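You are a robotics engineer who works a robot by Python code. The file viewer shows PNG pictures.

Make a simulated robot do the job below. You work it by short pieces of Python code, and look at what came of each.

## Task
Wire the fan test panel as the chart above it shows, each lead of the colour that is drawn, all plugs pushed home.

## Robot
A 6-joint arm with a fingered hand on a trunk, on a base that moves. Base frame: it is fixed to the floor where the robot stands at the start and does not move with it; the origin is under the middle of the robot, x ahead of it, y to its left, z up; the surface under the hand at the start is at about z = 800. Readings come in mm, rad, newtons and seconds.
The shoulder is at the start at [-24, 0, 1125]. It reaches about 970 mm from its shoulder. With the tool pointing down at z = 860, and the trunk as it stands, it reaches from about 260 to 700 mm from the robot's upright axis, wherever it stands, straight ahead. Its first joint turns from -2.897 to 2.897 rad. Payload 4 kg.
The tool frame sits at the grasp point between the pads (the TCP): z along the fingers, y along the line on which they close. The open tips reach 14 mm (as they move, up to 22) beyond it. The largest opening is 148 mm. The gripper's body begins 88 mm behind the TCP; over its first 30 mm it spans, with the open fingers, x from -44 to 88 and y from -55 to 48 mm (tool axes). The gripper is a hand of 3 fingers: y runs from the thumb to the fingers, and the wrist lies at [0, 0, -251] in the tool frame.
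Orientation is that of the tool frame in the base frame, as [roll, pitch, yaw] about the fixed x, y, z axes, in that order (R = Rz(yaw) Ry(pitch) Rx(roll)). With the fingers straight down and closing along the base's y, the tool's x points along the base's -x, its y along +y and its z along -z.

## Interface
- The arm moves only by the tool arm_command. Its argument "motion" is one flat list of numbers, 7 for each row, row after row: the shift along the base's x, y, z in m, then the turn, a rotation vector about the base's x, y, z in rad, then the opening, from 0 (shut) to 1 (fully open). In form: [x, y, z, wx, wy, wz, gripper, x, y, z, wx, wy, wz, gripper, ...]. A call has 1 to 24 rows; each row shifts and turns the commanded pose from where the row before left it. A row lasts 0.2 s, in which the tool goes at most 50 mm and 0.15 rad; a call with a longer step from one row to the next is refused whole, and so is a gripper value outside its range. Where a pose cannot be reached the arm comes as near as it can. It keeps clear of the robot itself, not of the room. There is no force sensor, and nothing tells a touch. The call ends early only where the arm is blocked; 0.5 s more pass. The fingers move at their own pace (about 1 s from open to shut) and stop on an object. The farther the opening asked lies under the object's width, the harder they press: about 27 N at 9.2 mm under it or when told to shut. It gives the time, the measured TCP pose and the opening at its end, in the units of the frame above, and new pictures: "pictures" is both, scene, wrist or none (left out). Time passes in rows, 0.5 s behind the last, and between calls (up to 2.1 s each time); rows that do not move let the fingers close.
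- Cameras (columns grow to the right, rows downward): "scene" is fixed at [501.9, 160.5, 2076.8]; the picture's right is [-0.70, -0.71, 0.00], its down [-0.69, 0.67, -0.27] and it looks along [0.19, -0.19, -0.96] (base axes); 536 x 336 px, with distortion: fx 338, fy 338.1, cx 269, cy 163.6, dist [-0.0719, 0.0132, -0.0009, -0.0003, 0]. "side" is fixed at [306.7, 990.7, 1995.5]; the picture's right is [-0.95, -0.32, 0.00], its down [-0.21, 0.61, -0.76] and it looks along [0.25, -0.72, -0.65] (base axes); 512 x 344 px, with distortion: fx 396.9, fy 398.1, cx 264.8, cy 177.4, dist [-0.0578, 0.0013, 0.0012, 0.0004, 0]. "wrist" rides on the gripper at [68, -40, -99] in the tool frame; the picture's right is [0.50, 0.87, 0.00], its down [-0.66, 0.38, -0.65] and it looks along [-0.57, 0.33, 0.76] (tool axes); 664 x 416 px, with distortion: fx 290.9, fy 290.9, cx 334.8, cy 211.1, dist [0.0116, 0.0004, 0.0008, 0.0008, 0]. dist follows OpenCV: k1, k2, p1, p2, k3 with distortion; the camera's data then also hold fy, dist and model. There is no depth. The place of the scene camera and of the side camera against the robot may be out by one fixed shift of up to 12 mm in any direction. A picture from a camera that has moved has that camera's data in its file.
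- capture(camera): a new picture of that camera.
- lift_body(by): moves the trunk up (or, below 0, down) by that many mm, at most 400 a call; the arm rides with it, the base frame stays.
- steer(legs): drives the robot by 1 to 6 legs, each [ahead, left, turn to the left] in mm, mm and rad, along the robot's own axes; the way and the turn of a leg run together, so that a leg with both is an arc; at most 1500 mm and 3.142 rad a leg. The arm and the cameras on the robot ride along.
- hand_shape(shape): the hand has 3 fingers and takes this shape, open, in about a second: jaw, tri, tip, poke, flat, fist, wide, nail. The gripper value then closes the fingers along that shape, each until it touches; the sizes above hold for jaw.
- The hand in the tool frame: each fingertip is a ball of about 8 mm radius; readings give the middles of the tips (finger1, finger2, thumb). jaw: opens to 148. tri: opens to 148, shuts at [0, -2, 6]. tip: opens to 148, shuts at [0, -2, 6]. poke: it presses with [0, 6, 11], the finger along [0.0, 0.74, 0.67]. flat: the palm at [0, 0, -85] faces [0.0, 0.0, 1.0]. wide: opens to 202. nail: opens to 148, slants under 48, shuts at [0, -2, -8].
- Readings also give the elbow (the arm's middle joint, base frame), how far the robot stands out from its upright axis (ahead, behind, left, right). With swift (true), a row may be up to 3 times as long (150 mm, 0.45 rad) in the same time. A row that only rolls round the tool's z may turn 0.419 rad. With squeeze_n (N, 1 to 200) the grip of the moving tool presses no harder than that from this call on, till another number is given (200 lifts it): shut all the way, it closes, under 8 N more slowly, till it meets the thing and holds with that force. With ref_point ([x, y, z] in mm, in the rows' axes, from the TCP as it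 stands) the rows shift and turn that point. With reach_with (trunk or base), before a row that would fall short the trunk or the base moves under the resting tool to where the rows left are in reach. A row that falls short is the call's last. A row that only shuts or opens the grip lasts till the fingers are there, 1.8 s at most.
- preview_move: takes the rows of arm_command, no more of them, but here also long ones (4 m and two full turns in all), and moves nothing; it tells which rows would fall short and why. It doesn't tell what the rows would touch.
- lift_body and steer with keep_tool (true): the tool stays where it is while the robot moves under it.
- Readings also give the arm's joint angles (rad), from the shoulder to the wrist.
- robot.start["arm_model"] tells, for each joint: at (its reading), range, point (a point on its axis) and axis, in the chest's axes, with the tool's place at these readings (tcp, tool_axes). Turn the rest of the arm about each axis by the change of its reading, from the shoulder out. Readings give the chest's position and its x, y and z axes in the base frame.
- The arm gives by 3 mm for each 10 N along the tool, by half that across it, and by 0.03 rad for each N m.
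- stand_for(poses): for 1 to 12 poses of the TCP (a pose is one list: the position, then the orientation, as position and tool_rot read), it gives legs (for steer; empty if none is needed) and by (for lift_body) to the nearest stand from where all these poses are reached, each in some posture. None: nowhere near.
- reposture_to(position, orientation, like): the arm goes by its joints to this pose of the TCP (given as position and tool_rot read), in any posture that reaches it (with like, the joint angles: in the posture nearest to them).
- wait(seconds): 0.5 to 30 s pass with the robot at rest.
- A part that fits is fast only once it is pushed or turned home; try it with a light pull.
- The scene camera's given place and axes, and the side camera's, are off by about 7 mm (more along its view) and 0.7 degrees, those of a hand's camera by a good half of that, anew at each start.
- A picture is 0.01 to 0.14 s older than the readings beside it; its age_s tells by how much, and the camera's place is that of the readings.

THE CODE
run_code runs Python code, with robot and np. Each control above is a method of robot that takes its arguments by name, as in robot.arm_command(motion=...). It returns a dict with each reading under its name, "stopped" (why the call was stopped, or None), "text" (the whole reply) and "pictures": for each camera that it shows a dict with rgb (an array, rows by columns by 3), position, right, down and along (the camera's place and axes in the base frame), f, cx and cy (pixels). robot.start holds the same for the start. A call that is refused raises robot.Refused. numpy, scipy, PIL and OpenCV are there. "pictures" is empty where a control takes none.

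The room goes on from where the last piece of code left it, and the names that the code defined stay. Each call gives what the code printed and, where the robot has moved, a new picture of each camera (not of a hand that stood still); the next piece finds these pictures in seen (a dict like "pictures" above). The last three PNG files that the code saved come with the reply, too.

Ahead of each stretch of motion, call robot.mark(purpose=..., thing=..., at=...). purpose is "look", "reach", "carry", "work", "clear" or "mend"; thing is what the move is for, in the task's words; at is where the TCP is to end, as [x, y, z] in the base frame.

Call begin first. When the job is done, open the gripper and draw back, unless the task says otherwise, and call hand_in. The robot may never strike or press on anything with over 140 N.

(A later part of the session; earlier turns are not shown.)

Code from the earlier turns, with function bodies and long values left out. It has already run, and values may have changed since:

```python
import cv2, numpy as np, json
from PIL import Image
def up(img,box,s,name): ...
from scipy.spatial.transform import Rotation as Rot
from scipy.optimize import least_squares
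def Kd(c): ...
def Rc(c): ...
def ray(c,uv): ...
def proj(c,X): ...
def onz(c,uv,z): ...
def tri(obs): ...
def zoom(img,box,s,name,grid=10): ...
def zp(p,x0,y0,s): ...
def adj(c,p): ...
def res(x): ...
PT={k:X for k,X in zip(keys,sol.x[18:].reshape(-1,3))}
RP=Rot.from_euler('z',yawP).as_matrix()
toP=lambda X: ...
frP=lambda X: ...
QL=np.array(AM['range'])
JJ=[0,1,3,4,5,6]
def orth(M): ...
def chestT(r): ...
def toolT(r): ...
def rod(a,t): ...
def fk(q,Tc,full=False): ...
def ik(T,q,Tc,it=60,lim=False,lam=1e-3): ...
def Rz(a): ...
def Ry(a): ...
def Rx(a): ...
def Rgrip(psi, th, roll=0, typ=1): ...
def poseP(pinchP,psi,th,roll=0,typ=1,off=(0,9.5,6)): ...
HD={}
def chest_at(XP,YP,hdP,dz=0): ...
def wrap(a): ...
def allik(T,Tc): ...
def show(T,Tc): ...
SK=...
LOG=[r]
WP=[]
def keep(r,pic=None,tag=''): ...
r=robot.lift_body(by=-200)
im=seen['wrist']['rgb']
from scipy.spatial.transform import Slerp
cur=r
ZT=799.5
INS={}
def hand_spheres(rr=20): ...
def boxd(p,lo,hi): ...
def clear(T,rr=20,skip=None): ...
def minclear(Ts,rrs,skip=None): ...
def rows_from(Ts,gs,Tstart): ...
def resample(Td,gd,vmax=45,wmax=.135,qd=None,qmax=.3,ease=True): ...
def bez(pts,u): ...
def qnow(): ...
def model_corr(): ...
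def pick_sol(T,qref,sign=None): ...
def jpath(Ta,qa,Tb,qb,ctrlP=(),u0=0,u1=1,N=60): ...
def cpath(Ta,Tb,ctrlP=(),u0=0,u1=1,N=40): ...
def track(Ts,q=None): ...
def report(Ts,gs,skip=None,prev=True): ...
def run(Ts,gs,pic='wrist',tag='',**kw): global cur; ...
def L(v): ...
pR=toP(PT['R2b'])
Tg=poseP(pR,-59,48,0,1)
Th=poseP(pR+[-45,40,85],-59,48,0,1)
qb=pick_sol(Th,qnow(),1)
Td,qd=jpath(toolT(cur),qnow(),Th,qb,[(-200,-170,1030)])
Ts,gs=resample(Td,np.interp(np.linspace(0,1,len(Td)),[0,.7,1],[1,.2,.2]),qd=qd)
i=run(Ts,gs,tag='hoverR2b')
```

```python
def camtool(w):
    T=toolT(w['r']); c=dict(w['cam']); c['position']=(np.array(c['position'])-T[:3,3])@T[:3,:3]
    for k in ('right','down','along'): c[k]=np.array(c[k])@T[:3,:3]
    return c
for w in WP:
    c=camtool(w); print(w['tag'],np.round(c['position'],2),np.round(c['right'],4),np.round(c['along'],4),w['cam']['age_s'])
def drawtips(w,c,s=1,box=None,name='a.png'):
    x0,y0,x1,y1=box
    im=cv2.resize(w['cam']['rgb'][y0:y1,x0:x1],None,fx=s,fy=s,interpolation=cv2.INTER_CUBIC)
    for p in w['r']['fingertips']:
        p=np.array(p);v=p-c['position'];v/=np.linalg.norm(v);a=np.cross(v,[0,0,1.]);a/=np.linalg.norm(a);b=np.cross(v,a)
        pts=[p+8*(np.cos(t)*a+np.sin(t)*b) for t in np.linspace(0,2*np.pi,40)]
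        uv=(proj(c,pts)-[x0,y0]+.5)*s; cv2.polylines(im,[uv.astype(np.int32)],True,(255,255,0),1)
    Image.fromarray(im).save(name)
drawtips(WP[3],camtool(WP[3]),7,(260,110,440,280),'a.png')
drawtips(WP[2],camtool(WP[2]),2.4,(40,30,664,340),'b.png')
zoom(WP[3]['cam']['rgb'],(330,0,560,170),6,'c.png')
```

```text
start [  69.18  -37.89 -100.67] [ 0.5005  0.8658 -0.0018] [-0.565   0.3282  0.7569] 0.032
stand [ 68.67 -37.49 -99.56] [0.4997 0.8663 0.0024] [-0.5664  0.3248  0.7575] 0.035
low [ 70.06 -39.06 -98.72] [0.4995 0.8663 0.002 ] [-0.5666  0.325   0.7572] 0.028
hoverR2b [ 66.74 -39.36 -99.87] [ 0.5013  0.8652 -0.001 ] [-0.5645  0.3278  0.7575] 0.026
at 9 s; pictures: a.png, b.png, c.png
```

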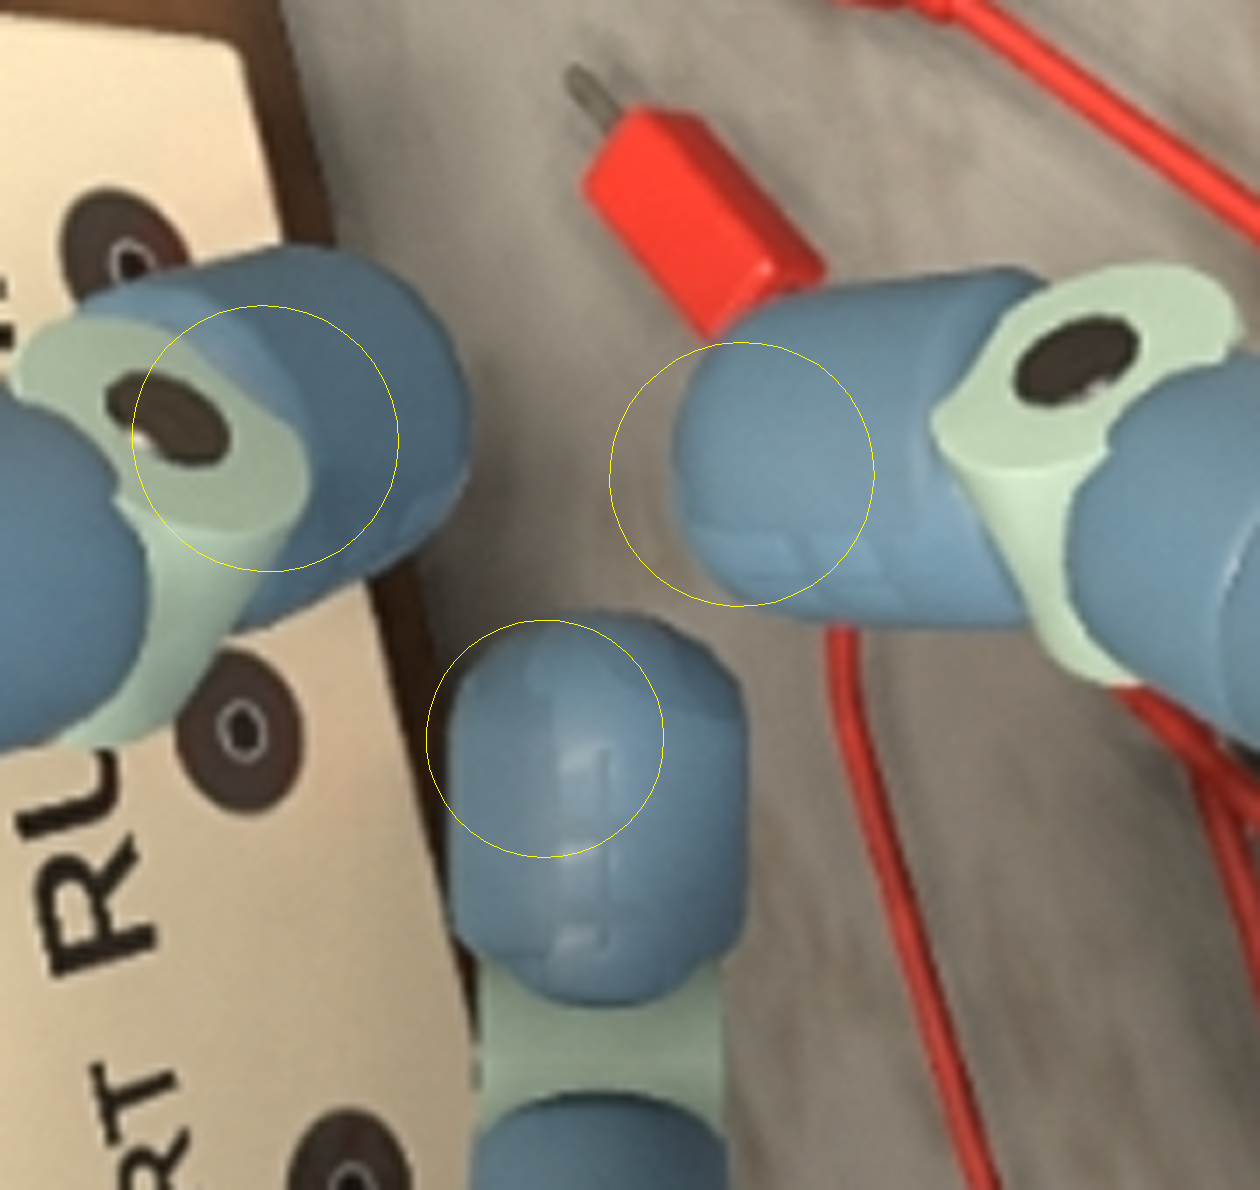

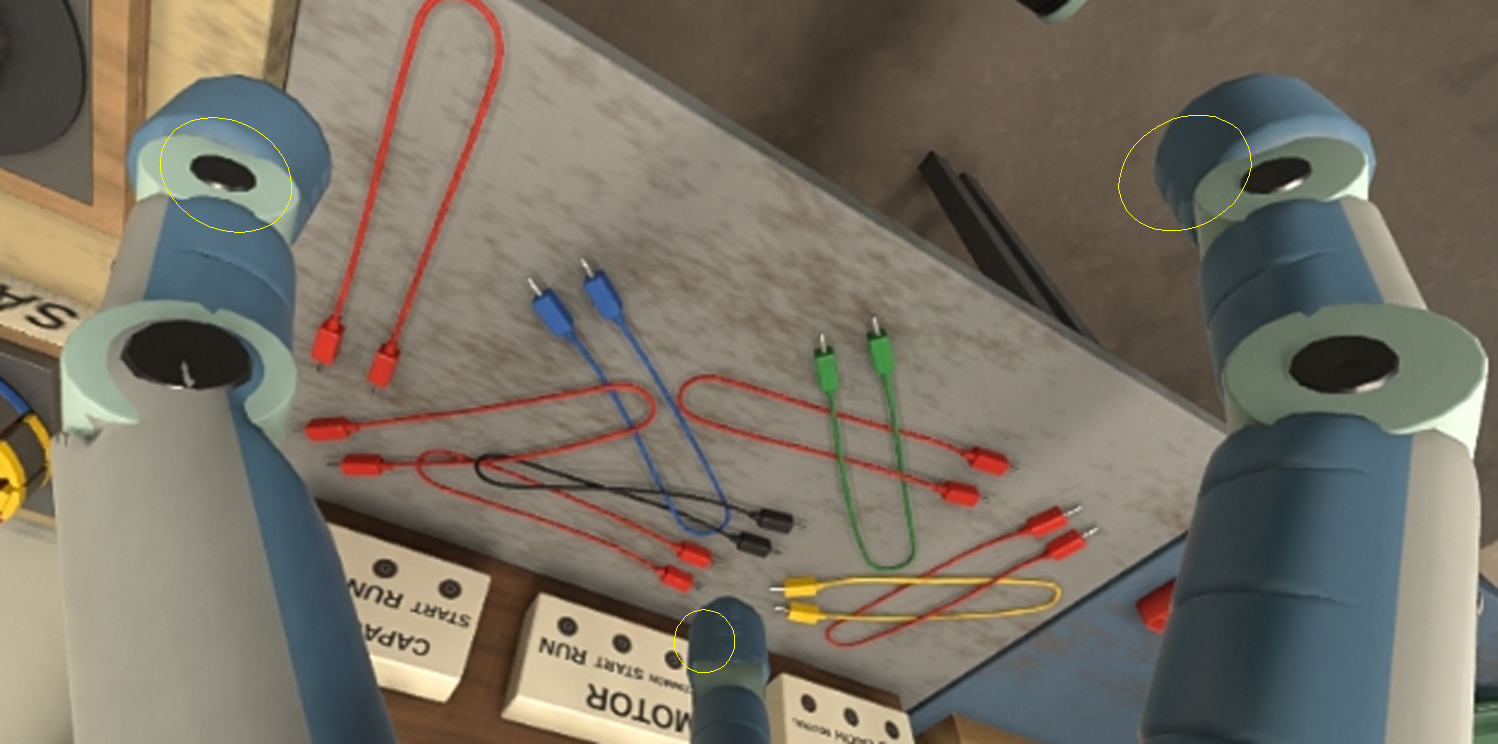

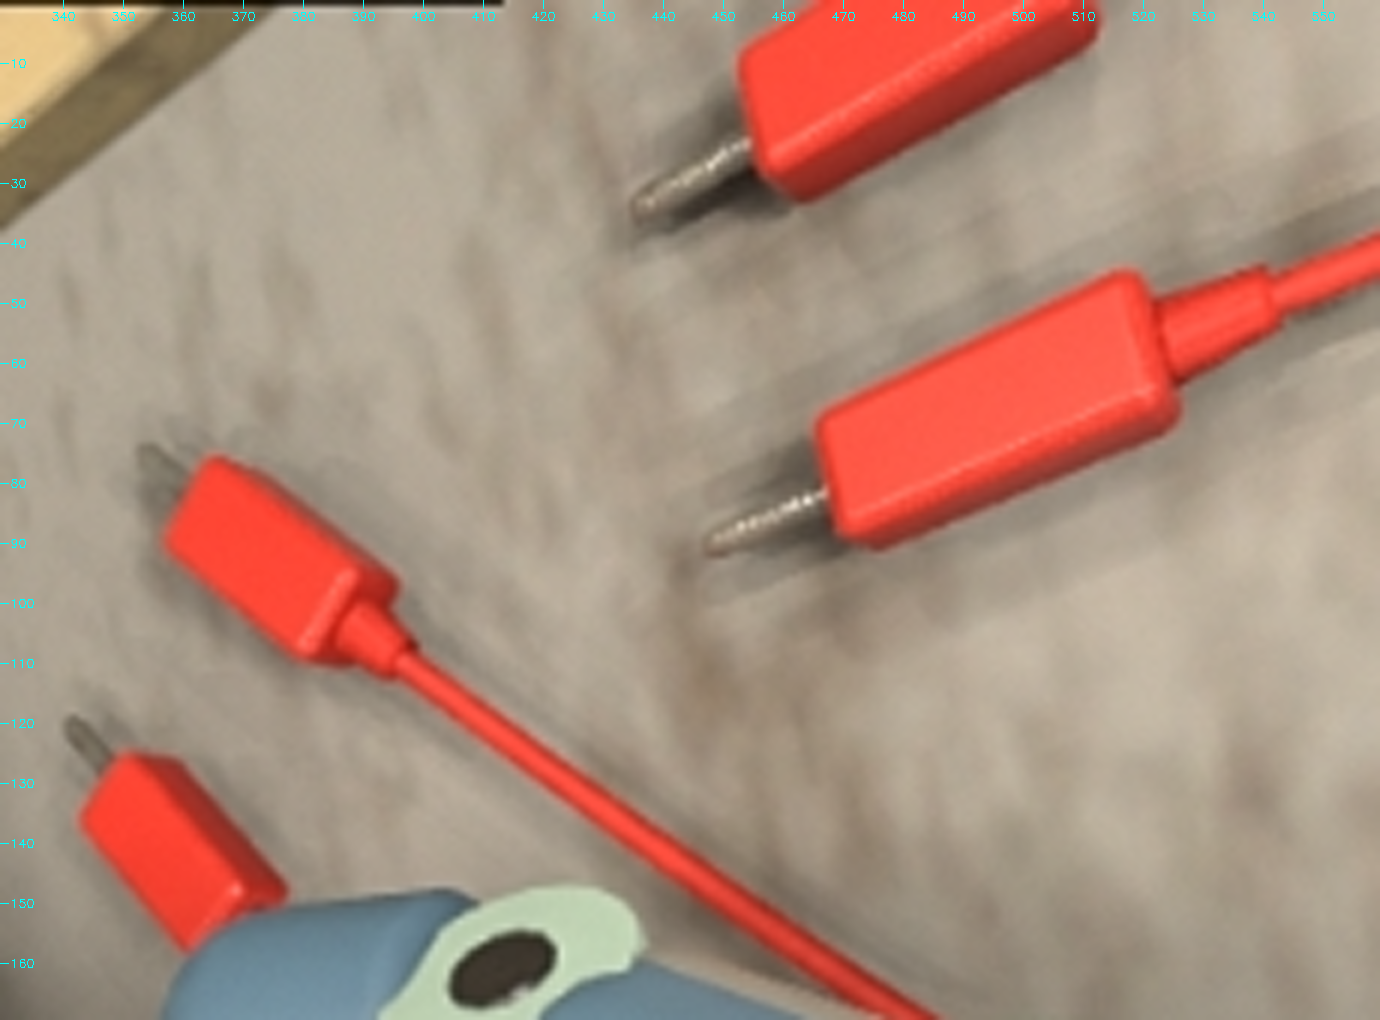

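```python
from scipy.ndimage import map_coordinates, gaussian_filter
def samp(img,uv,order=1):
    if img.ndim==2: return map_coordinates(img.astype(float),[uv[...,1],uv[...,0]],order=order,mode='nearest')
    return np.stack([samp(img[...,k],uv,order) for k in range(3)],-1)
def projn(c,X):
    X=np.asarray(X,float); Xc=(X-np.array(c['position']))@Rc(c).T; x=Xc[...,0]/Xc[...,2];y=Xc[...,1]/Xc[...,2];k1,k2,p1,p2,_=c['dist'];r2=x*x+y*y;f=1+k1*r2+k2*r2*r2
    return np.stack([c['f']*(x*f+2*p1*x*y+p2*(r2+2*x*x))+c['cx'],c['fy']*(y*f+p1*(r2+2*y*y)+2*p2*x*y)+c['cy']],-1)
def rectP(c,Y,Z,h=20,res=.25,X=0):
    g=np.arange(-h,h+1e-6,res); yy,zz=np.meshgrid(Y-g,Z-g); pts=frP(np.stack([np.full_like(yy,X),yy,zz],-1))
    return samp(c['rgb'],projn(c,pts),3 if res<.3 else 1)
def findsock(c,Y,Z,srch=12,Rs=8.):
    uv=projn(c,frP([0,Y,Z])); H,W=c['rgb'].shape[:2]
    if not(6<uv[0]<W-6 and 6<uv[1]<H-6) or (frP([0,Y,Z])-c['position'])@c['along']<20: return None
    res=.5;h=srch+12; im=rectP(c,Y,Z,h,res); g=im[...,0].astype(np.float32)
    k=np.arange(-11,11.01,res); rr=np.hypot(*np.meshgrid(k,k)); tp=np.clip((rr-Rs)/2+.5,0,1).astype(np.float32)
    m=cv2.matchTemplate(g,tp,cv2.TM_CCOEFF_NORMED); iy,ix=np.unravel_index(m.argmax(),m.shape); sc_=m.max()
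    Y1=Y-((ix+22)*res-h); Z1=Z-((iy+22)*res-h)
    for it in range(3):
        a=np.linspace(0,2*np.pi,48,endpoint=False); rs=np.arange(4.5,11.6,.1)
        pts=frP(np.stack([0*np.outer(a,rs),Y1+np.outer(np.cos(a),rs),Z1+np.outer(np.sin(a),rs)],-1)); col=samp(c['rgb'],projn(c,pts)); v=col[...,0]
        lo=np.median(v[:,:12]);hi=np.median(v[:,-8:]); 
        ok=(np.abs(v[:,-6:].mean(1)-hi)<.25*(hi-lo))&(np.abs(v[:,3:12].mean(1)-lo)<.3*(hi-lo))&((col[:,:,2]-col[:,:,0]).max(1)<18)
        if ok.sum()<20 or hi-lo<30: return None
        e=rs[0]+np.clip((hi-v)/(hi-lo),0,1).sum(1)*.1
        A=np.c_[np.cos(a),np.sin(a),np.ones(len(a))][ok]; x=np.linalg.lstsq(A,e[ok],rcond=None)[0]; rsd=e[ok]-A@x
        Y1+=x[0];Z1+=x[1]
    return dict(uv=projn(c,frP([0,Y1,Z1])),Y=Y1,Z=Z1,R=x[2],rms=rsd.std(),n=int(ok.sum()),score=sc_)
SOBS=[]
for i,w in enumerate(WP):
    c=w['cam']
    for k,(Y,Z) in SK.items():
        o=findsock(c,Y,Z)
        if o and o['score']>.75 and o['rms']<.6:
            SOBS.append((i,k,o['uv'])); print(i,k,np.round([o['Y']-Y,o['Z']-Z,o['R'],o['rms'],o['n'],o['score']],2))
```

```text
0 live [ 6.14 -5.49  8.35  0.43 48.    0.92]
0 mE [ 3.94 -5.84  8.18  0.24 48.    0.93]
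0 mC [ 3.14 -5.8   8.06  0.21 48.    0.93]
0 mS [ 2.9  -5.83  8.16  0.28 48.    0.94]
0 mR [ 2.6  -6.17  8.22  0.17 48.    0.95]
0 cS [ 2.62 -6.1   8.24  0.11 48.    0.95]
0 cR [ 2.34 -6.35  8.27  0.19 48.    0.95]
0 cI [ 1.95 -6.11  8.23  0.15 48.    0.96]
0 FI [ 2.07 -2.92  8.13  0.29 48.    0.94]
0 LO [ 1.85 -3.36  8.26  0.1  48.    0.95]
0 MI [ 2.19 -3.65  8.31  0.09 48.    0.95]
0 MO [ 1.44 -3.77  8.34  0.16 48.    0.96]
0 RI [ 1.15 -4.07  8.35  0.12 48.    0.97]
0 RO [ 0.87 -4.15  8.35  0.1  48.    0.97]
1 live [ 1.87 -0.27  8.17  0.14 48.    0.94]
1 earth [ 1.82 -0.42  8.17  0.09 48.    0.94]
1 neut [ 1.56 -0.63  8.17  0.14 48.    0.95]
1 mE [ 2.03 -1.54  8.27  0.25 48.    0.94]
1 mC [ 1.8  -1.58  8.25  0.21 48.    0.95]
1 mS [ 1.71 -1.52  8.17  0.2  48.    0.96]
1 mR [ 1.7  -1.85  8.17  0.19 48.    0.96]
1 cS [ 2.75 -2.57  8.28  0.19 48.    0.96]
1 cR [ 2.71 -2.96  8.2   0.23 48.    0.97]
1 cI [ 2.92 -3.07  8.31  0.17 48.    0.96]
1 FI [-0.97  0.59  8.25  0.1  48.    0.96]
1 FO [ 0.23  0.24  8.2   0.1  48.    0.96]
1 MI [ 1.6  -1.19  8.3   0.1  48.    0.97]
1 MO [ 1.66 -1.32  8.37  0.11 48.    0.97]
1 RI [ 1.9  -2.03  8.38  0.07 48.    0.98]
1 RO [ 2.14 -2.32  8.28  0.18 48.    0.98]
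2 live [-0.32  0.13  8.28  0.16 48.    0.96]
2 earth [-0.32 -0.2   8.27  0.16 48.    0.96]
2 neut [-0.22 -0.44  8.29  0.07 48.    0.97]
2 mC [-0.15 -1.42  8.25  0.1  48.    0.97]
2 mS [-0.07 -1.6   8.35  0.08 48.    0.97]
2 mR [ 0.19 -2.    8.32  0.07 48.    0.97]
2 cS [ 1.36 -2.56  8.35  0.09 48.    0.98]
2 cR [ 1.38 -2.96  8.31  0.1  48.    0.98]
2 MI [-0.05 -1.77  8.47  0.07 48.    0.98]
2 MO [ 2.00e-02 -2.07e+00  8.40e+00  8.00e-02  4.80e+01  9.80e-01]
3 cS [-4.5  -1.62  8.48  0.07 48.    0.97]
3 cR [-4.28 -1.75  8.42  0.06 33.    0.89]
at 9 s; pictures: none, as the robot has not moved
```

```python
def rectT(c,x0,x1,y0,y1,res=1.,z=None):
    z=ZT if z is None else z
    xs=np.arange(x1,x0,-res); ys=np.arange(y1,y0,-res); yy,xx=np.meshgrid(ys,xs)
    pts=frP(np.stack([xx,yy,np.full_like(xx,z)],-1)); uv=projn(c,pts); H,W=c['rgb'].shape[:2]
    ok=(uv[...,0]>1)&(uv[...,0]<W-2)&(uv[...,1]>2)&(uv[...,1]<H-2)&((pts-c['position'])@np.array(c['along'])>10)
    im=samp(c['rgb'],uv,3); im[~ok]=0
    return np.clip(im,0,255),ok
def tablemask(im,ok):
    mx=im.max(-1);mn=im.min(-1)
    good=ok&(mx>70)&(mx<215)&((im[...,0]-im[...,2])>-2)&((im[...,0]-im[...,2])<48)&(np.abs(im[...,0]-im[...,1])<26)&(im[...,1]-im[...,0]<5)
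    return good
BOX=(-365,-5,-345,345)
RT=[rectT(w['cam'],*BOX) for w in WP]
Image.fromarray(np.vstack([np.hstack([RT[0][0],RT[1][0]]),np.hstack([RT[2][0],RT[3][0]])]).astype(np.uint8)).save('a.png')
def tmatch(ia,ib,RTa,RTb,ca,cb,hs=14,sr=16,step=18,thr=.85):
    out=[]
    ga=gaussian_filter(RTa[0].mean(-1),1.3).astype(np.float32); gb=gaussian_filter(RTb[0].mean(-1),1.3).astype(np.float32)
    ma=tablemask(*RTa);mb=tablemask(*RTb)
    for y in range(hs+sr,ga.shape[0]-hs-sr,step):
        for x in range(hs+sr,ga.shape[1]-hs-sr,step):
            if not ma[y-hs-2:y+hs+3,x-hs-2:x+hs+3].all():continue
            t=ga[y-hs:y+hs+1,x-hs:x+hs+1]
            if t.std()<3:continue
            m=cv2.matchTemplate(gb[y-hs-sr:y+hs+sr+1,x-hs-sr:x+hs+sr+1],t,cv2.TM_CCOEFF_NORMED); iy,ix=np.unravel_index(m.argmax(),m.shape)
            if m.max()<thr or not(0<iy<2*sr and 0<ix<2*sr):continue
            yb=y+iy-sr;xb=x+ix-sr
            if not mb[yb-hs:yb+hs+1,xb-hs:xb+hs+1].all():continue
            Hh=np.array([[m[iy,ix+1]-2*m[iy,ix]+m[iy,ix-1],(m[iy+1,ix+1]+m[iy-1,ix-1]-m[iy+1,ix-1]-m[iy-1,ix+1])/4],[0,m[iy+1,ix]-2*m[iy,ix]+m[iy-1,ix]]]);Hh[1,0]=Hh[0,1]
            if np.linalg.eigvalsh(Hh).max()>-.008:continue
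            d=-np.linalg.solve(Hh,[(m[iy,ix+1]-m[iy,ix-1])/2,(m[iy+1,ix]-m[iy-1,ix])/2])
            pa=frP([BOX[1]-y,BOX[3]-x,ZT]);pb=frP([BOX[1]-(yb+d[1]),BOX[3]-(xb+d[0]),ZT])
            out.append((ia,projn(ca,pa),ib,projn(cb,pb)))
    return out
TM=[]
for a,b in [(0,1),(1,2),(0,2),(3,2),(3,1)]:
    m=tmatch(a,b,RT[a],RT[b],WP[a]['cam'],WP[b]['cam'],**(dict(hs=10,step=8) if a==3 else {})); print(a,b,len(m)); TM+=m
```

```text
0 1 71
1 2 77
0 2 65
3 2 38
3 1 46
at 9 s; pictures: a.png
```

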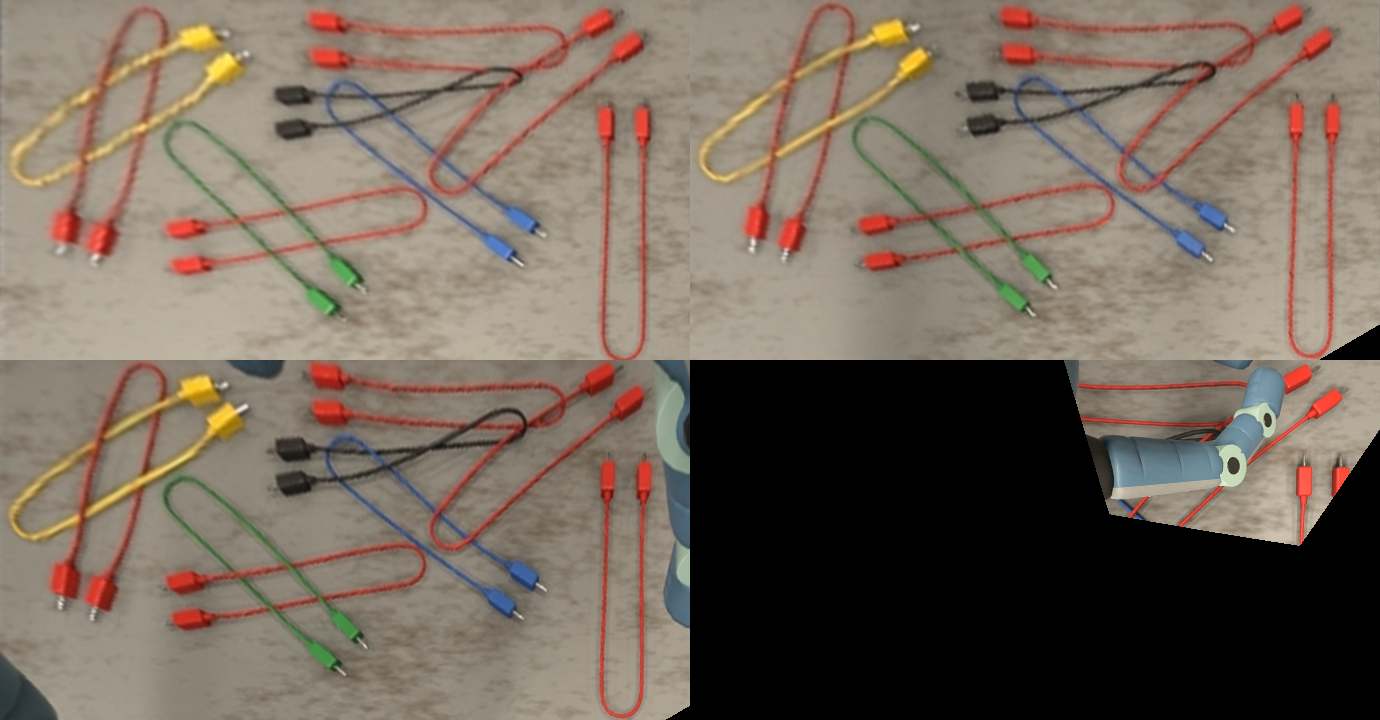

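```python
for n in range(3):
    c=robot.capture(camera='wrist'); print({k:v for k,v in c.items() if k not in('pictures','text')}); p=c['pictures']['wrist']; print(p['position'],p['right'],p['along'])
print(WP[3]['cam']['position'],seen['wrist']['position'],cur['position'])
for w in WP: print(np.round((np.linalg.inv(fk(np.array(w['r']['joint angles']),chestT(w['r'])))@toolT(w['r']))[:3,3],2))
```

```text
{'stopped': None, 'taken': ''}
[ 567.6 -109.   999.7] [-0.5846  0.4955 -0.6423] [ 0.6098 -0.2539 -0.7508]
{'stopped': None, 'taken': ''}
[ 567.6 -109.   999.7] [-0.5846  0.4955 -0.6423] [ 0.6098 -0.2539 -0.7508]
{'stopped': None, 'taken': ''}
[ 567.6 -109.   999.7] [-0.5846  0.4955 -0.6423] [ 0.6098 -0.2539 -0.7508]
[ 567.6 -109.   999.7] [ 567.6 -109.   999.7] [640.8, -146.2, 903.6]
[ 0.07 -0.6   0.29]
[-0.11 -1.62  0.24]
[-1.09  0.4   0.16]
[ 0.6   0.53 -0.54]
at 9 s; pictures: none, as the robot has not moved
```

```python
def camT(c):
    T=np.eye(4);T[:3,:3]=Rc(c).T;T[:3,3]=c['position'];return T
def mkcam(c,T):
    c=dict(c);c['right'],c['down'],c['along']=T[:3,:3].T;c['position']=T[:3,3];return c
def dT(p):
    T=np.eye(4);T[:3,:3]=Rot.from_rotvec(p[3:6]).as_matrix();T[:3,3]=p[:3];return T
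def meanT(Ts,w=None):
    T=np.eye(4);T[:3,:3]=Rot.from_matrix([t[:3,:3] for t in Ts]).mean(w).as_matrix();T[:3,3]=np.average([t[:3,3] for t in Ts],0,w);return T
HN=meanT([camT(camtool(w)) for w in WP]); print(np.round(HN,4))
HN[:3,3]=(HN[:3,3]+np.array([68,-39.5,-99.3])*2)/3
def toolest(w):
    r=w['r']; return meanT([toolT(r),camT(w['cam'])@np.linalg.inv(HN),fk(np.array(r['joint angles']),chestT(r))],[1,1,.7])
def undist(c,uv):
    K,d=Kd(c); p=cv2.undistortPoints(np.array(uv,float).reshape(-1,1,2),K,d)[:,0]; return np.c_[p,np.ones(len(p))]
SKN=list(SK)
def doBA(views,x0=None,verbose=True):
    nv=len(views); vi={v:i for i,v in enumerate(views)}; TE=[toolest(WP[v]) for v in views]
    so=[o for o in SOBS if o[0] in vi]; tm=[m for m in TM if m[0] in vi and m[2] in vi]
    sI=np.array([vi[o[0]] for o in so]); sK=np.array([SKN.index(o[1]) for o in so]); sN=undist(WP[0]['cam'],[o[2] for o in so])
    tA=np.array([vi[m[0]] for m in tm]);tB=np.array([vi[m[2]] for m in tm]); nA=undist(WP[0]['cam'],[m[1] for m in tm]); nB=undist(WP[0]['cam'],[m[3] for m in tm])
    Y0=np.array([SK[k][0] for k in SKN],float); up_=np.array([SK[k][1]>900 for k in SKN])
    def unpack(x):
        H=HN@dT(x[:6]); S=np.c_[np.zeros(18),Y0+x[11:29],np.where(up_,1027+x[9],867+x[8])]; S[:,0]=x[6]-x[7]*S[:,1]
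        Cs=np.array([TE[i]@dT(x[29+6*i:35+6*i])@H for i in range(nv)]); return H,S,799.5+x[10],Cs
    def f(x):
        H,S,zt,Cs=unpack(x); Sw=frP(S)
        Xc=np.einsum('nij,ni->nj',Cs[sI,:3,:3],Sw[sK]-Cs[sI,:3,3]); r1=(Xc[:,:2]/Xc[:,2:]-sN[:,:2])*291/.15
        d=np.einsum('nij,nj->ni',Cs[tA,:3,:3],nA); X=Cs[tA,:3,3]+d*((zt-Cs[tA,2,3])/d[:,2])[:,None]
        Xc=np.einsum('nij,ni->nj',Cs[tB,:3,:3],X-Cs[tB,:3,3]); r2=(Xc[:,:2]/Xc[:,2:]-nB[:,:2])*291/.35
        r2=r2/np.sqrt(np.sqrt(1+(r2**2).sum(1,keepdims=True)))
        pv=x[29:].reshape(-1,6)
        return np.r_[r1.ravel(),r2.ravel(),x[:3]/3,x[3:6]/.005,x[11:29]/10,(pv[:,:3]/.6).ravel(),(pv[:,3:]/.0015).ravel()]
    xx=np.zeros(29+6*nv)
    s=least_squares(f,xx,x_scale=np.r_[[1]*3,[.003]*3,1,.003,[1]*21,([1]*3+[.003]*3)*nv]); H,S,zt,Cs=unpack(s.x)
    cov=np.linalg.inv(s.jac.T@s.jac); sg=np.sqrt(np.diag(cov))
    if verbose:
        print('H pos',np.round(H[:3,3],2),'+-',np.round(sg[:3],2),'rot',np.round(np.degrees(s.x[3:6]),2),np.round(np.degrees(sg[3:6]),2))
        print('panel X',round(s.x[6],2),'yaw',round(np.degrees(s.x[7]),3),'z',np.round([867+s.x[8],1027+s.x[9],zt],2),np.round(sg[[6,8,9,10]],2))
        print({k:round(S[i,1],1) for i,k in enumerate(SKN)})
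        print('rms sock px',np.sqrt(np.mean(s.fun[:2*len(so)]**2))*.15,'table',np.sqrt(np.mean(s.fun[2*len(so):2*len(so)+2*len(tm)]**2))*.35); print(np.round(s.x[29:].reshape(-1,6)*[1,1,1,57,57,57],2)[-6:])
    for v,C in zip(views,Cs): WP[v]['fit']=mkcam(WP[v]['cam'],C)
    return H,{k:S[i] for i,k in enumerate(SKN)},zt
HE,SP,zt=doBA([0,1,2,3])
```

```text
[[ 5.00200e-01 -6.55600e-01 -5.65600e-01  6.86627e+01]
 [ 8.65900e-01  3.79000e-01  3.26400e-01 -3.84476e+01]
 [ 4.00000e-04 -6.53100e-01  7.57300e-01 -9.97054e+01]
 [ 0.00000e+00  0.00000e+00  0.00000e+00  1.00000e+00]]
H pos [ 65.32 -40.19 -99.66] +- [1.53 1.03 1.92] rot [-0.06 -0.49 -0.07] [0.08 0.12 0.14]
panel X 6.5 yaw -0.236 z [ 866.04 1026.3   798.17] [1.77 1.65 1.52 1.68]
{'live': np.float64(258.5), 'earth': np.float64(210.4), 'neut': np.float64(162.3), 'mE': np.float64(72.5), 'mC': np.float64(24.2), 'mS': np.float64(-23.7), 'mR': np.float64(-71.7), 'cS': np.float64(-166.6), 'cR': np.float64(-214.8), 'cI': np.float64(-262.6), 'FI': np.float64(244.3), 'FO': np.float64(196.4), 'LI': np.float64(100.0), 'LO': np.float64(46.5), 'MI': np.float64(-55.7), 'MO': np.float64(-103.8), 'RI': np.float64(-205.7), 'RO': np.float64(-253.7)}
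rms sock px 0.03752370203993914 table 0.17627261606202005
[[-0.04  0.07  0.08 -0.05 -0.03  0.01]
 [ 0.06 -0.02  0.05  0.04 -0.   -0.01]
 [ 0.32 -0.07 -0.06  0.08  0.02 -0.01]
 [-0.46 -0.02 -0.08 -0.04 -0.02  0.03]]
at 9 s; pictures: none, as the robot has not moved
```

```python
ZT=zt
def colness(rgb,col):
    f=rgb.astype(float); R,G,B=f[...,0],f[...,1],f[...,2]; s=f.sum(-1)+1
    if col=='R': return np.clip(((R-G)/(R+G+10)-.08)/.45,0,1)
    if col=='G': return np.clip(((G-R)/(R+G+10)+.02)/.3,0,1)
    if col=='B': return np.clip(((B-R)/(R+B+10)+.05)/.5,0,1)
    if col=='Y': return np.clip(((R-B)/(R+B+10)-.14)/.5,0,1)
    if col=='K': return np.clip((120-f.max(-1))/60,0,1)
sph=np.array([[x,y,z] for x in(-1,0,1) for y in(-1,0,1) for z in(-1,0,1) if (x,y,z)!=(0,0,0)],float); sph/=np.linalg.norm(sph,axis=1)[:,None]
DIM=dict(L=28.,W=14.,H=13.,rc=1.5,pin=14.,rp=2.)
def plugpts(D):  # plug frame: origin at the middle of the front face, x toward the pin
    c=np.array([[x,y,z] for x in(-D['rc'],-D['L']+D['rc']) for y in(-1,1) for z in(-1,1)],float); c[:,1]*=D['W']/2-D['rc']; c[:,2]*=D['H']/2-D['rc']
    body=(c[:,None]+sph[None]*D['rc']).reshape(-1,3)
    a=np.linspace(0,2*np.pi,12,endpoint=False); ring=lambda x,r:np.c_[np.full(12,x),r*np.cos(a),r*np.sin(a)]
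    pin=np.vstack([ring(0,D['rp']),ring(D['pin']-D['rp'],D['rp']),sph*D['rp']+[D['pin']-D['rp'],0,0]])
    rel=np.vstack([ring(-D['L'],D.get('r1',3.8)),ring(-D['L']-D.get('Lr',9),D.get('r2',2.8))])
    return body,pin,rel
def hull(uv): 
    return uv[cv2.convexHull(uv.astype(np.float32),returnPoints=False)[:,0]]
def sdpoly(h,px):
    e=np.roll(h,-1,0)-h; ln=np.linalg.norm(e,axis=1); k=ln>1e-3; h=h[k];e=e[k]/ln[k,None]; n=np.c_[e[:,1],-e[:,0]]
    if ((h.mean(0)-h[0])@n[0])>0:n=-n
    return (px@n.T-(h*n).sum(1)).max(1)
def tf(T,p): return np.asarray(p)@T[:3,:3].T+T[:3,3]
def plugT_table(x,y,psi,D=None,pitch=0,roll=0,dz=0):
    D=D or DIM; T=np.eye(4);T[:3,:3]=RP@Rz(psi)@Ry(pitch)@Rx(roll);T[:3,3]=frP([x,y,ZT+D['H']/2+dz]);return T
def fingermask(rgb):
    f=rgb.astype(float); R,G,B=f[...,0],f[...,1],f[...,2]
    m=((B-R>14)&(G-R>6)&((B-G)<0.30*B+2))|((G-R>8)&(G-B>8)&(R>.72*G))
    return m
def silres(c,T,D,px,obs,sig=.55):
    b,p,rl=plugpts(D); d=np.minimum(sdpoly(hull(projn(c,tf(T,b))),px),sdpoly(hull(projn(c,tf(T,rl))),px))
    return 1/(1+np.exp(np.clip(d/sig,-30,30)))-obs
def roi(c,T,D,col,band=5,usemask=True):
    b,p,rl=plugpts(D); hb=hull(projn(c,tf(T,b))); H,W=c['rgb'].shape[:2]; hr=hull(projn(c,tf(T,rl)))
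    lo=np.maximum(np.minimum(hb.min(0),hr.min(0))-band-1,0).astype(int);hi=np.minimum(np.maximum(hb.max(0),hr.max(0))+band+2,[W,H]).astype(int)
    xx,yy=np.meshgrid(np.arange(lo[0],hi[0]),np.arange(lo[1],hi[1])); px=np.c_[xx.ravel(),yy.ravel()]
    d=sdpoly(hb,px); k=(d<band)&(d>-band)
    if usemask:
        m=cv2.dilate(fingermask(c['rgb']).astype(np.uint8),np.ones((5,5),np.uint8))>0; k&=~m[px[:,1],px[:,0]]
    px=px[k]; return px.astype(float),colness(c['rgb'],col)[px[:,1],px[:,0]]
def overlay(c,Ts,name='a.png',pad=35,s=None,extra=(),D=None,box=None):
    D=D or DIM; b,p,rl=plugpts(D); al=np.vstack([projn(c,tf(T,np.vstack([b,p,rl]))) for T in Ts]+[np.atleast_2d(projn(c,e)) for e in extra]); H,W=c['rgb'].shape[:2]
    lo=np.maximum(al.min(0)-pad,0).astype(int);hi=np.minimum(al.max(0)+pad,[W,H]).astype(int)
    if box is not None: lo=np.array(box[:2]);hi=np.array(box[2:])
    s=s or min(8,int(1100/max(hi-lo)))
    im=cv2.resize(c['rgb'][lo[1]:hi[1],lo[0]:hi[0]],None,fx=s,fy=s,interpolation=cv2.INTER_CUBIC)
    for T in Ts:
        for q in (b,p,rl): cv2.polylines(im,[((hull(projn(c,tf(T,q)))-lo+.5)*s).astype(np.int32)],True,(0,255,255),1)
    for e in extra:
        uv=((np.atleast_2d(projn(c,e))-lo+.5)*s).astype(np.int32)
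        if len(uv)>1: cv2.polylines(im,[uv],True,(255,255,0),1)
        else: cv2.drawMarker(im,tuple(int(v) for v in uv[0]),(255,255,0),0,12,1)
    if name: Image.fromarray(im).save(name)
    print('overlay origin',lo,'scale',s); return im
PL={}
for k in HD:
    p=toP(PT[k])+[5,-4,0]; PL[k]=np.array([p[0]+14*np.cos(np.radians(HD[k])),p[1]+14*np.sin(np.radians(HD[k])),HD[k]])
def fit_table(k,views,x0=None,col=None):
    x=PL[k].copy() if x0 is None else np.array(x0,float); col=col or k[0]
    for band,sig in ((9,2.),(5,1.),(3.5,.55)):
        dat=[(WP[v]['fit'],*roi(WP[v]['fit'],plugT_table(*x),DIM,col,band)) for v in views]
        s=least_squares(lambda x:np.concatenate([silres(c,plugT_table(*x),DIM,px,o,sig) for c,px,o in dat]),x,diff_step=None,x_scale=[1,1,2],loss='soft_l1',f_scale=.3); x=s.x
    PL[k]=x; return x,np.sqrt(np.mean(s.fun**2))
for k in PL: print(k,np.round(fit_table(k,[1,2])[0],1))
ks=['R1a','R1b','R2a','R2b']
for rep in range(2):
    dat=[(j,WP[v]['fit'],*roi(WP[v]['fit'],plugT_table(*PL[k]),DIM,'R',4)) for j,k in enumerate(ks) for v in (1,2,3)]
    def f(x):
        D=dict(DIM,L=x[0],W=x[1],H=x[2],rc=x[3]); return np.concatenate([silres(c,plugT_table(*x[5+3*j:8+3*j],D=D,dz=x[4]),D,px,o) for j,c,px,o in dat])
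    s=least_squares(f,np.r_[DIM['L'],DIM['W'],DIM['H'],DIM['rc'],0,np.concatenate([PL[k] for k in ks])],loss='soft_l1',f_scale=.3); print(np.round(s.x,2))
    DIM.update(L=s.x[0],W=s.x[1],H=s.x[2],rc=s.x[3])
    for j,k in enumerate(ks):PL[k]=s.x[5+3*j:8+3*j]
overlay(WP[3]['fit'],[plugT_table(*PL[k],dz=s.x[4]) for k in ks],pad=10,s=6);
```

```text
R1a [-109.3 -303.5   -2.5]
R1b [-108.9 -267.5   -2.5]
R2a [ -37.1 -298.7  -51.6]
R2b [ -14.4 -270.9  -59.2]
R3a [-18.   23.4  81.4]
R3b [-55.   21.3  85.3]
Ka [-94.4  57.3  93.8]
Kb [-128.7   56.5   99.7]
Ba [-225.6 -194.4 -127.3]
Bb [-252.  -171.8 -127. ]
R4a [-226.6  162.9   99.4]
R4b [-262.1  157.1   96.2]
Ga [-275.4  -15.5 -137.8]
Gb [-306.3    4.7 -134. ]
Ya [-32.  121.  -74.9]
Yb [-55.2 100.7 -45.7]
R5a [-236.3  269.6  167.9]
R5b [-247.5  237.8  157.1]
[ 2.7960e+01  1.2500e+01  1.3020e+01  1.9400e+00 -2.1000e-01 -1.0904e+02
 -3.0310e+02 -1.4400e+00 -1.0831e+02 -2.6730e+02 -1.3400e+00 -3.7590e+01
 -2.9952e+02 -5.4240e+01 -1.4760e+01 -2.7143e+02 -6.1030e+01]
[ 2.7920e+01  1.2480e+01  1.3000e+01  1.9100e+00 -1.6000e-01 -1.0906e+02
 -3.0308e+02 -1.4300e+00 -1.0833e+02 -2.6728e+02 -1.2800e+00 -3.7620e+01
 -2.9950e+02 -5.4260e+01 -1.4790e+01 -2.7141e+02 -6.1050e+01]
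overlay origin [329   0] scale 6
at 9 s; pictures: a.png
```

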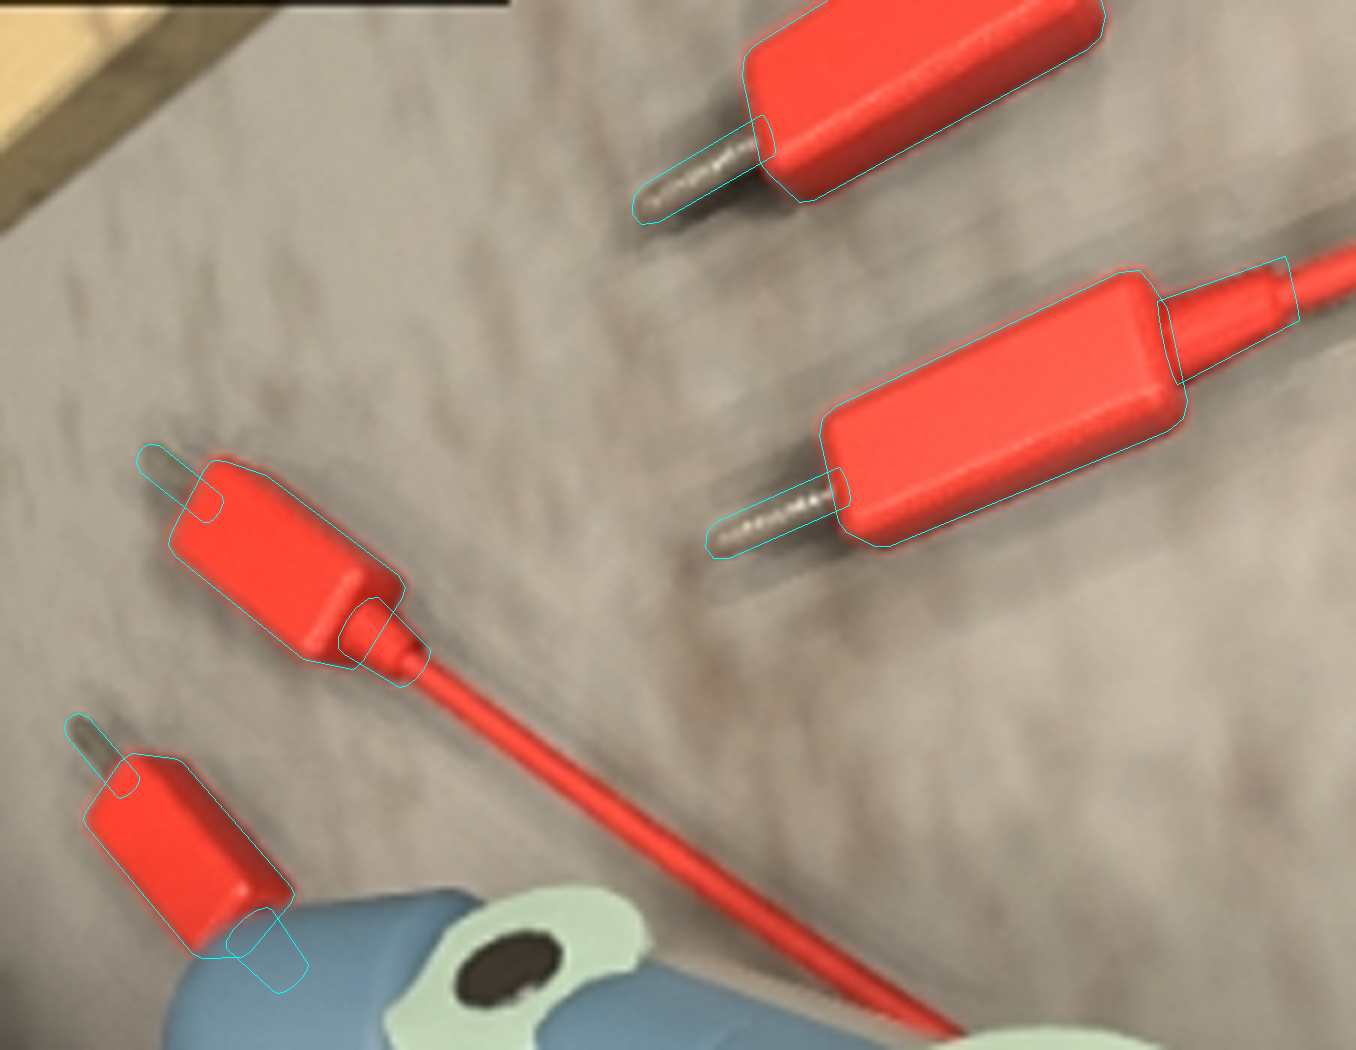

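```python
DIM.update(L=28.,W=12.7,H=12.9,rc=1.8,Lr=8.3,r2=2.6,r1=3.6)
def camH(w): return mkcam(w['cam'],HE)
def onradial(c,uv,ang,off):
    d=np.array([np.cos(np.radians(ang)),np.sin(np.radians(ang)),0]); n=np.array([-d[1],d[0],0]); o,v=ray(c,uv); n*=np.sign(o@n)
    X=o+v*(off-o@n)/(v@n); return np.round([X@d,X[2]],1)
c=camH(WP[3])
for off in (8,10):
    print('closed',off,'thumb PIP',onradial(c,(191.3,185),270,off+1),'DIP',onradial(c,(283.1,169),270,off),'f1 PIP',onradial(c,(493.6,192.2),30,off+1),'DIP',onradial(c,(413.1,160.9),30,off))
    o=lambda p:zp(p,40,30,2.4)
    print('open',off,'thumb PIP',onradial(c,o((186,355)),270,off+1),'DIP',onradial(c,o((223,173)),270,off),'f1 PIP',onradial(c,o((1344,364)),30,off+1),'DIP',onradial(c,o((1275,175)),30,off))
drawtips(WP[3],camH(WP[3]),7,(260,110,440,280),'a.png')
drawtips(WP[2],camH(WP[2]),2.4,(40,30,664,340),'b.png')
```

```text
closed 8 thumb PIP [ 50.8 -39.2] DIP [ 29.  -13.3] f1 PIP [ 48.2 -40.5] DIP [ 32.7 -11. ]
open 8 thumb PIP [ 64.4 -45.8] DIP [ 76.5 -14.3] f1 PIP [ 66.1 -48.4] DIP [ 77.4 -17. ]
closed 10 thumb PIP [ 50.4 -41.4] DIP [ 29.4 -16.3] f1 PIP [ 47.8 -42.5] DIP [ 32.8 -14. ]
open 10 thumb PIP [ 63.5 -47.7] DIP [ 75.3 -17.2] f1 PIP [ 65.1 -50.2] DIP [ 76.1 -19.8]
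at 9 s; pictures: a.png, b.png
```

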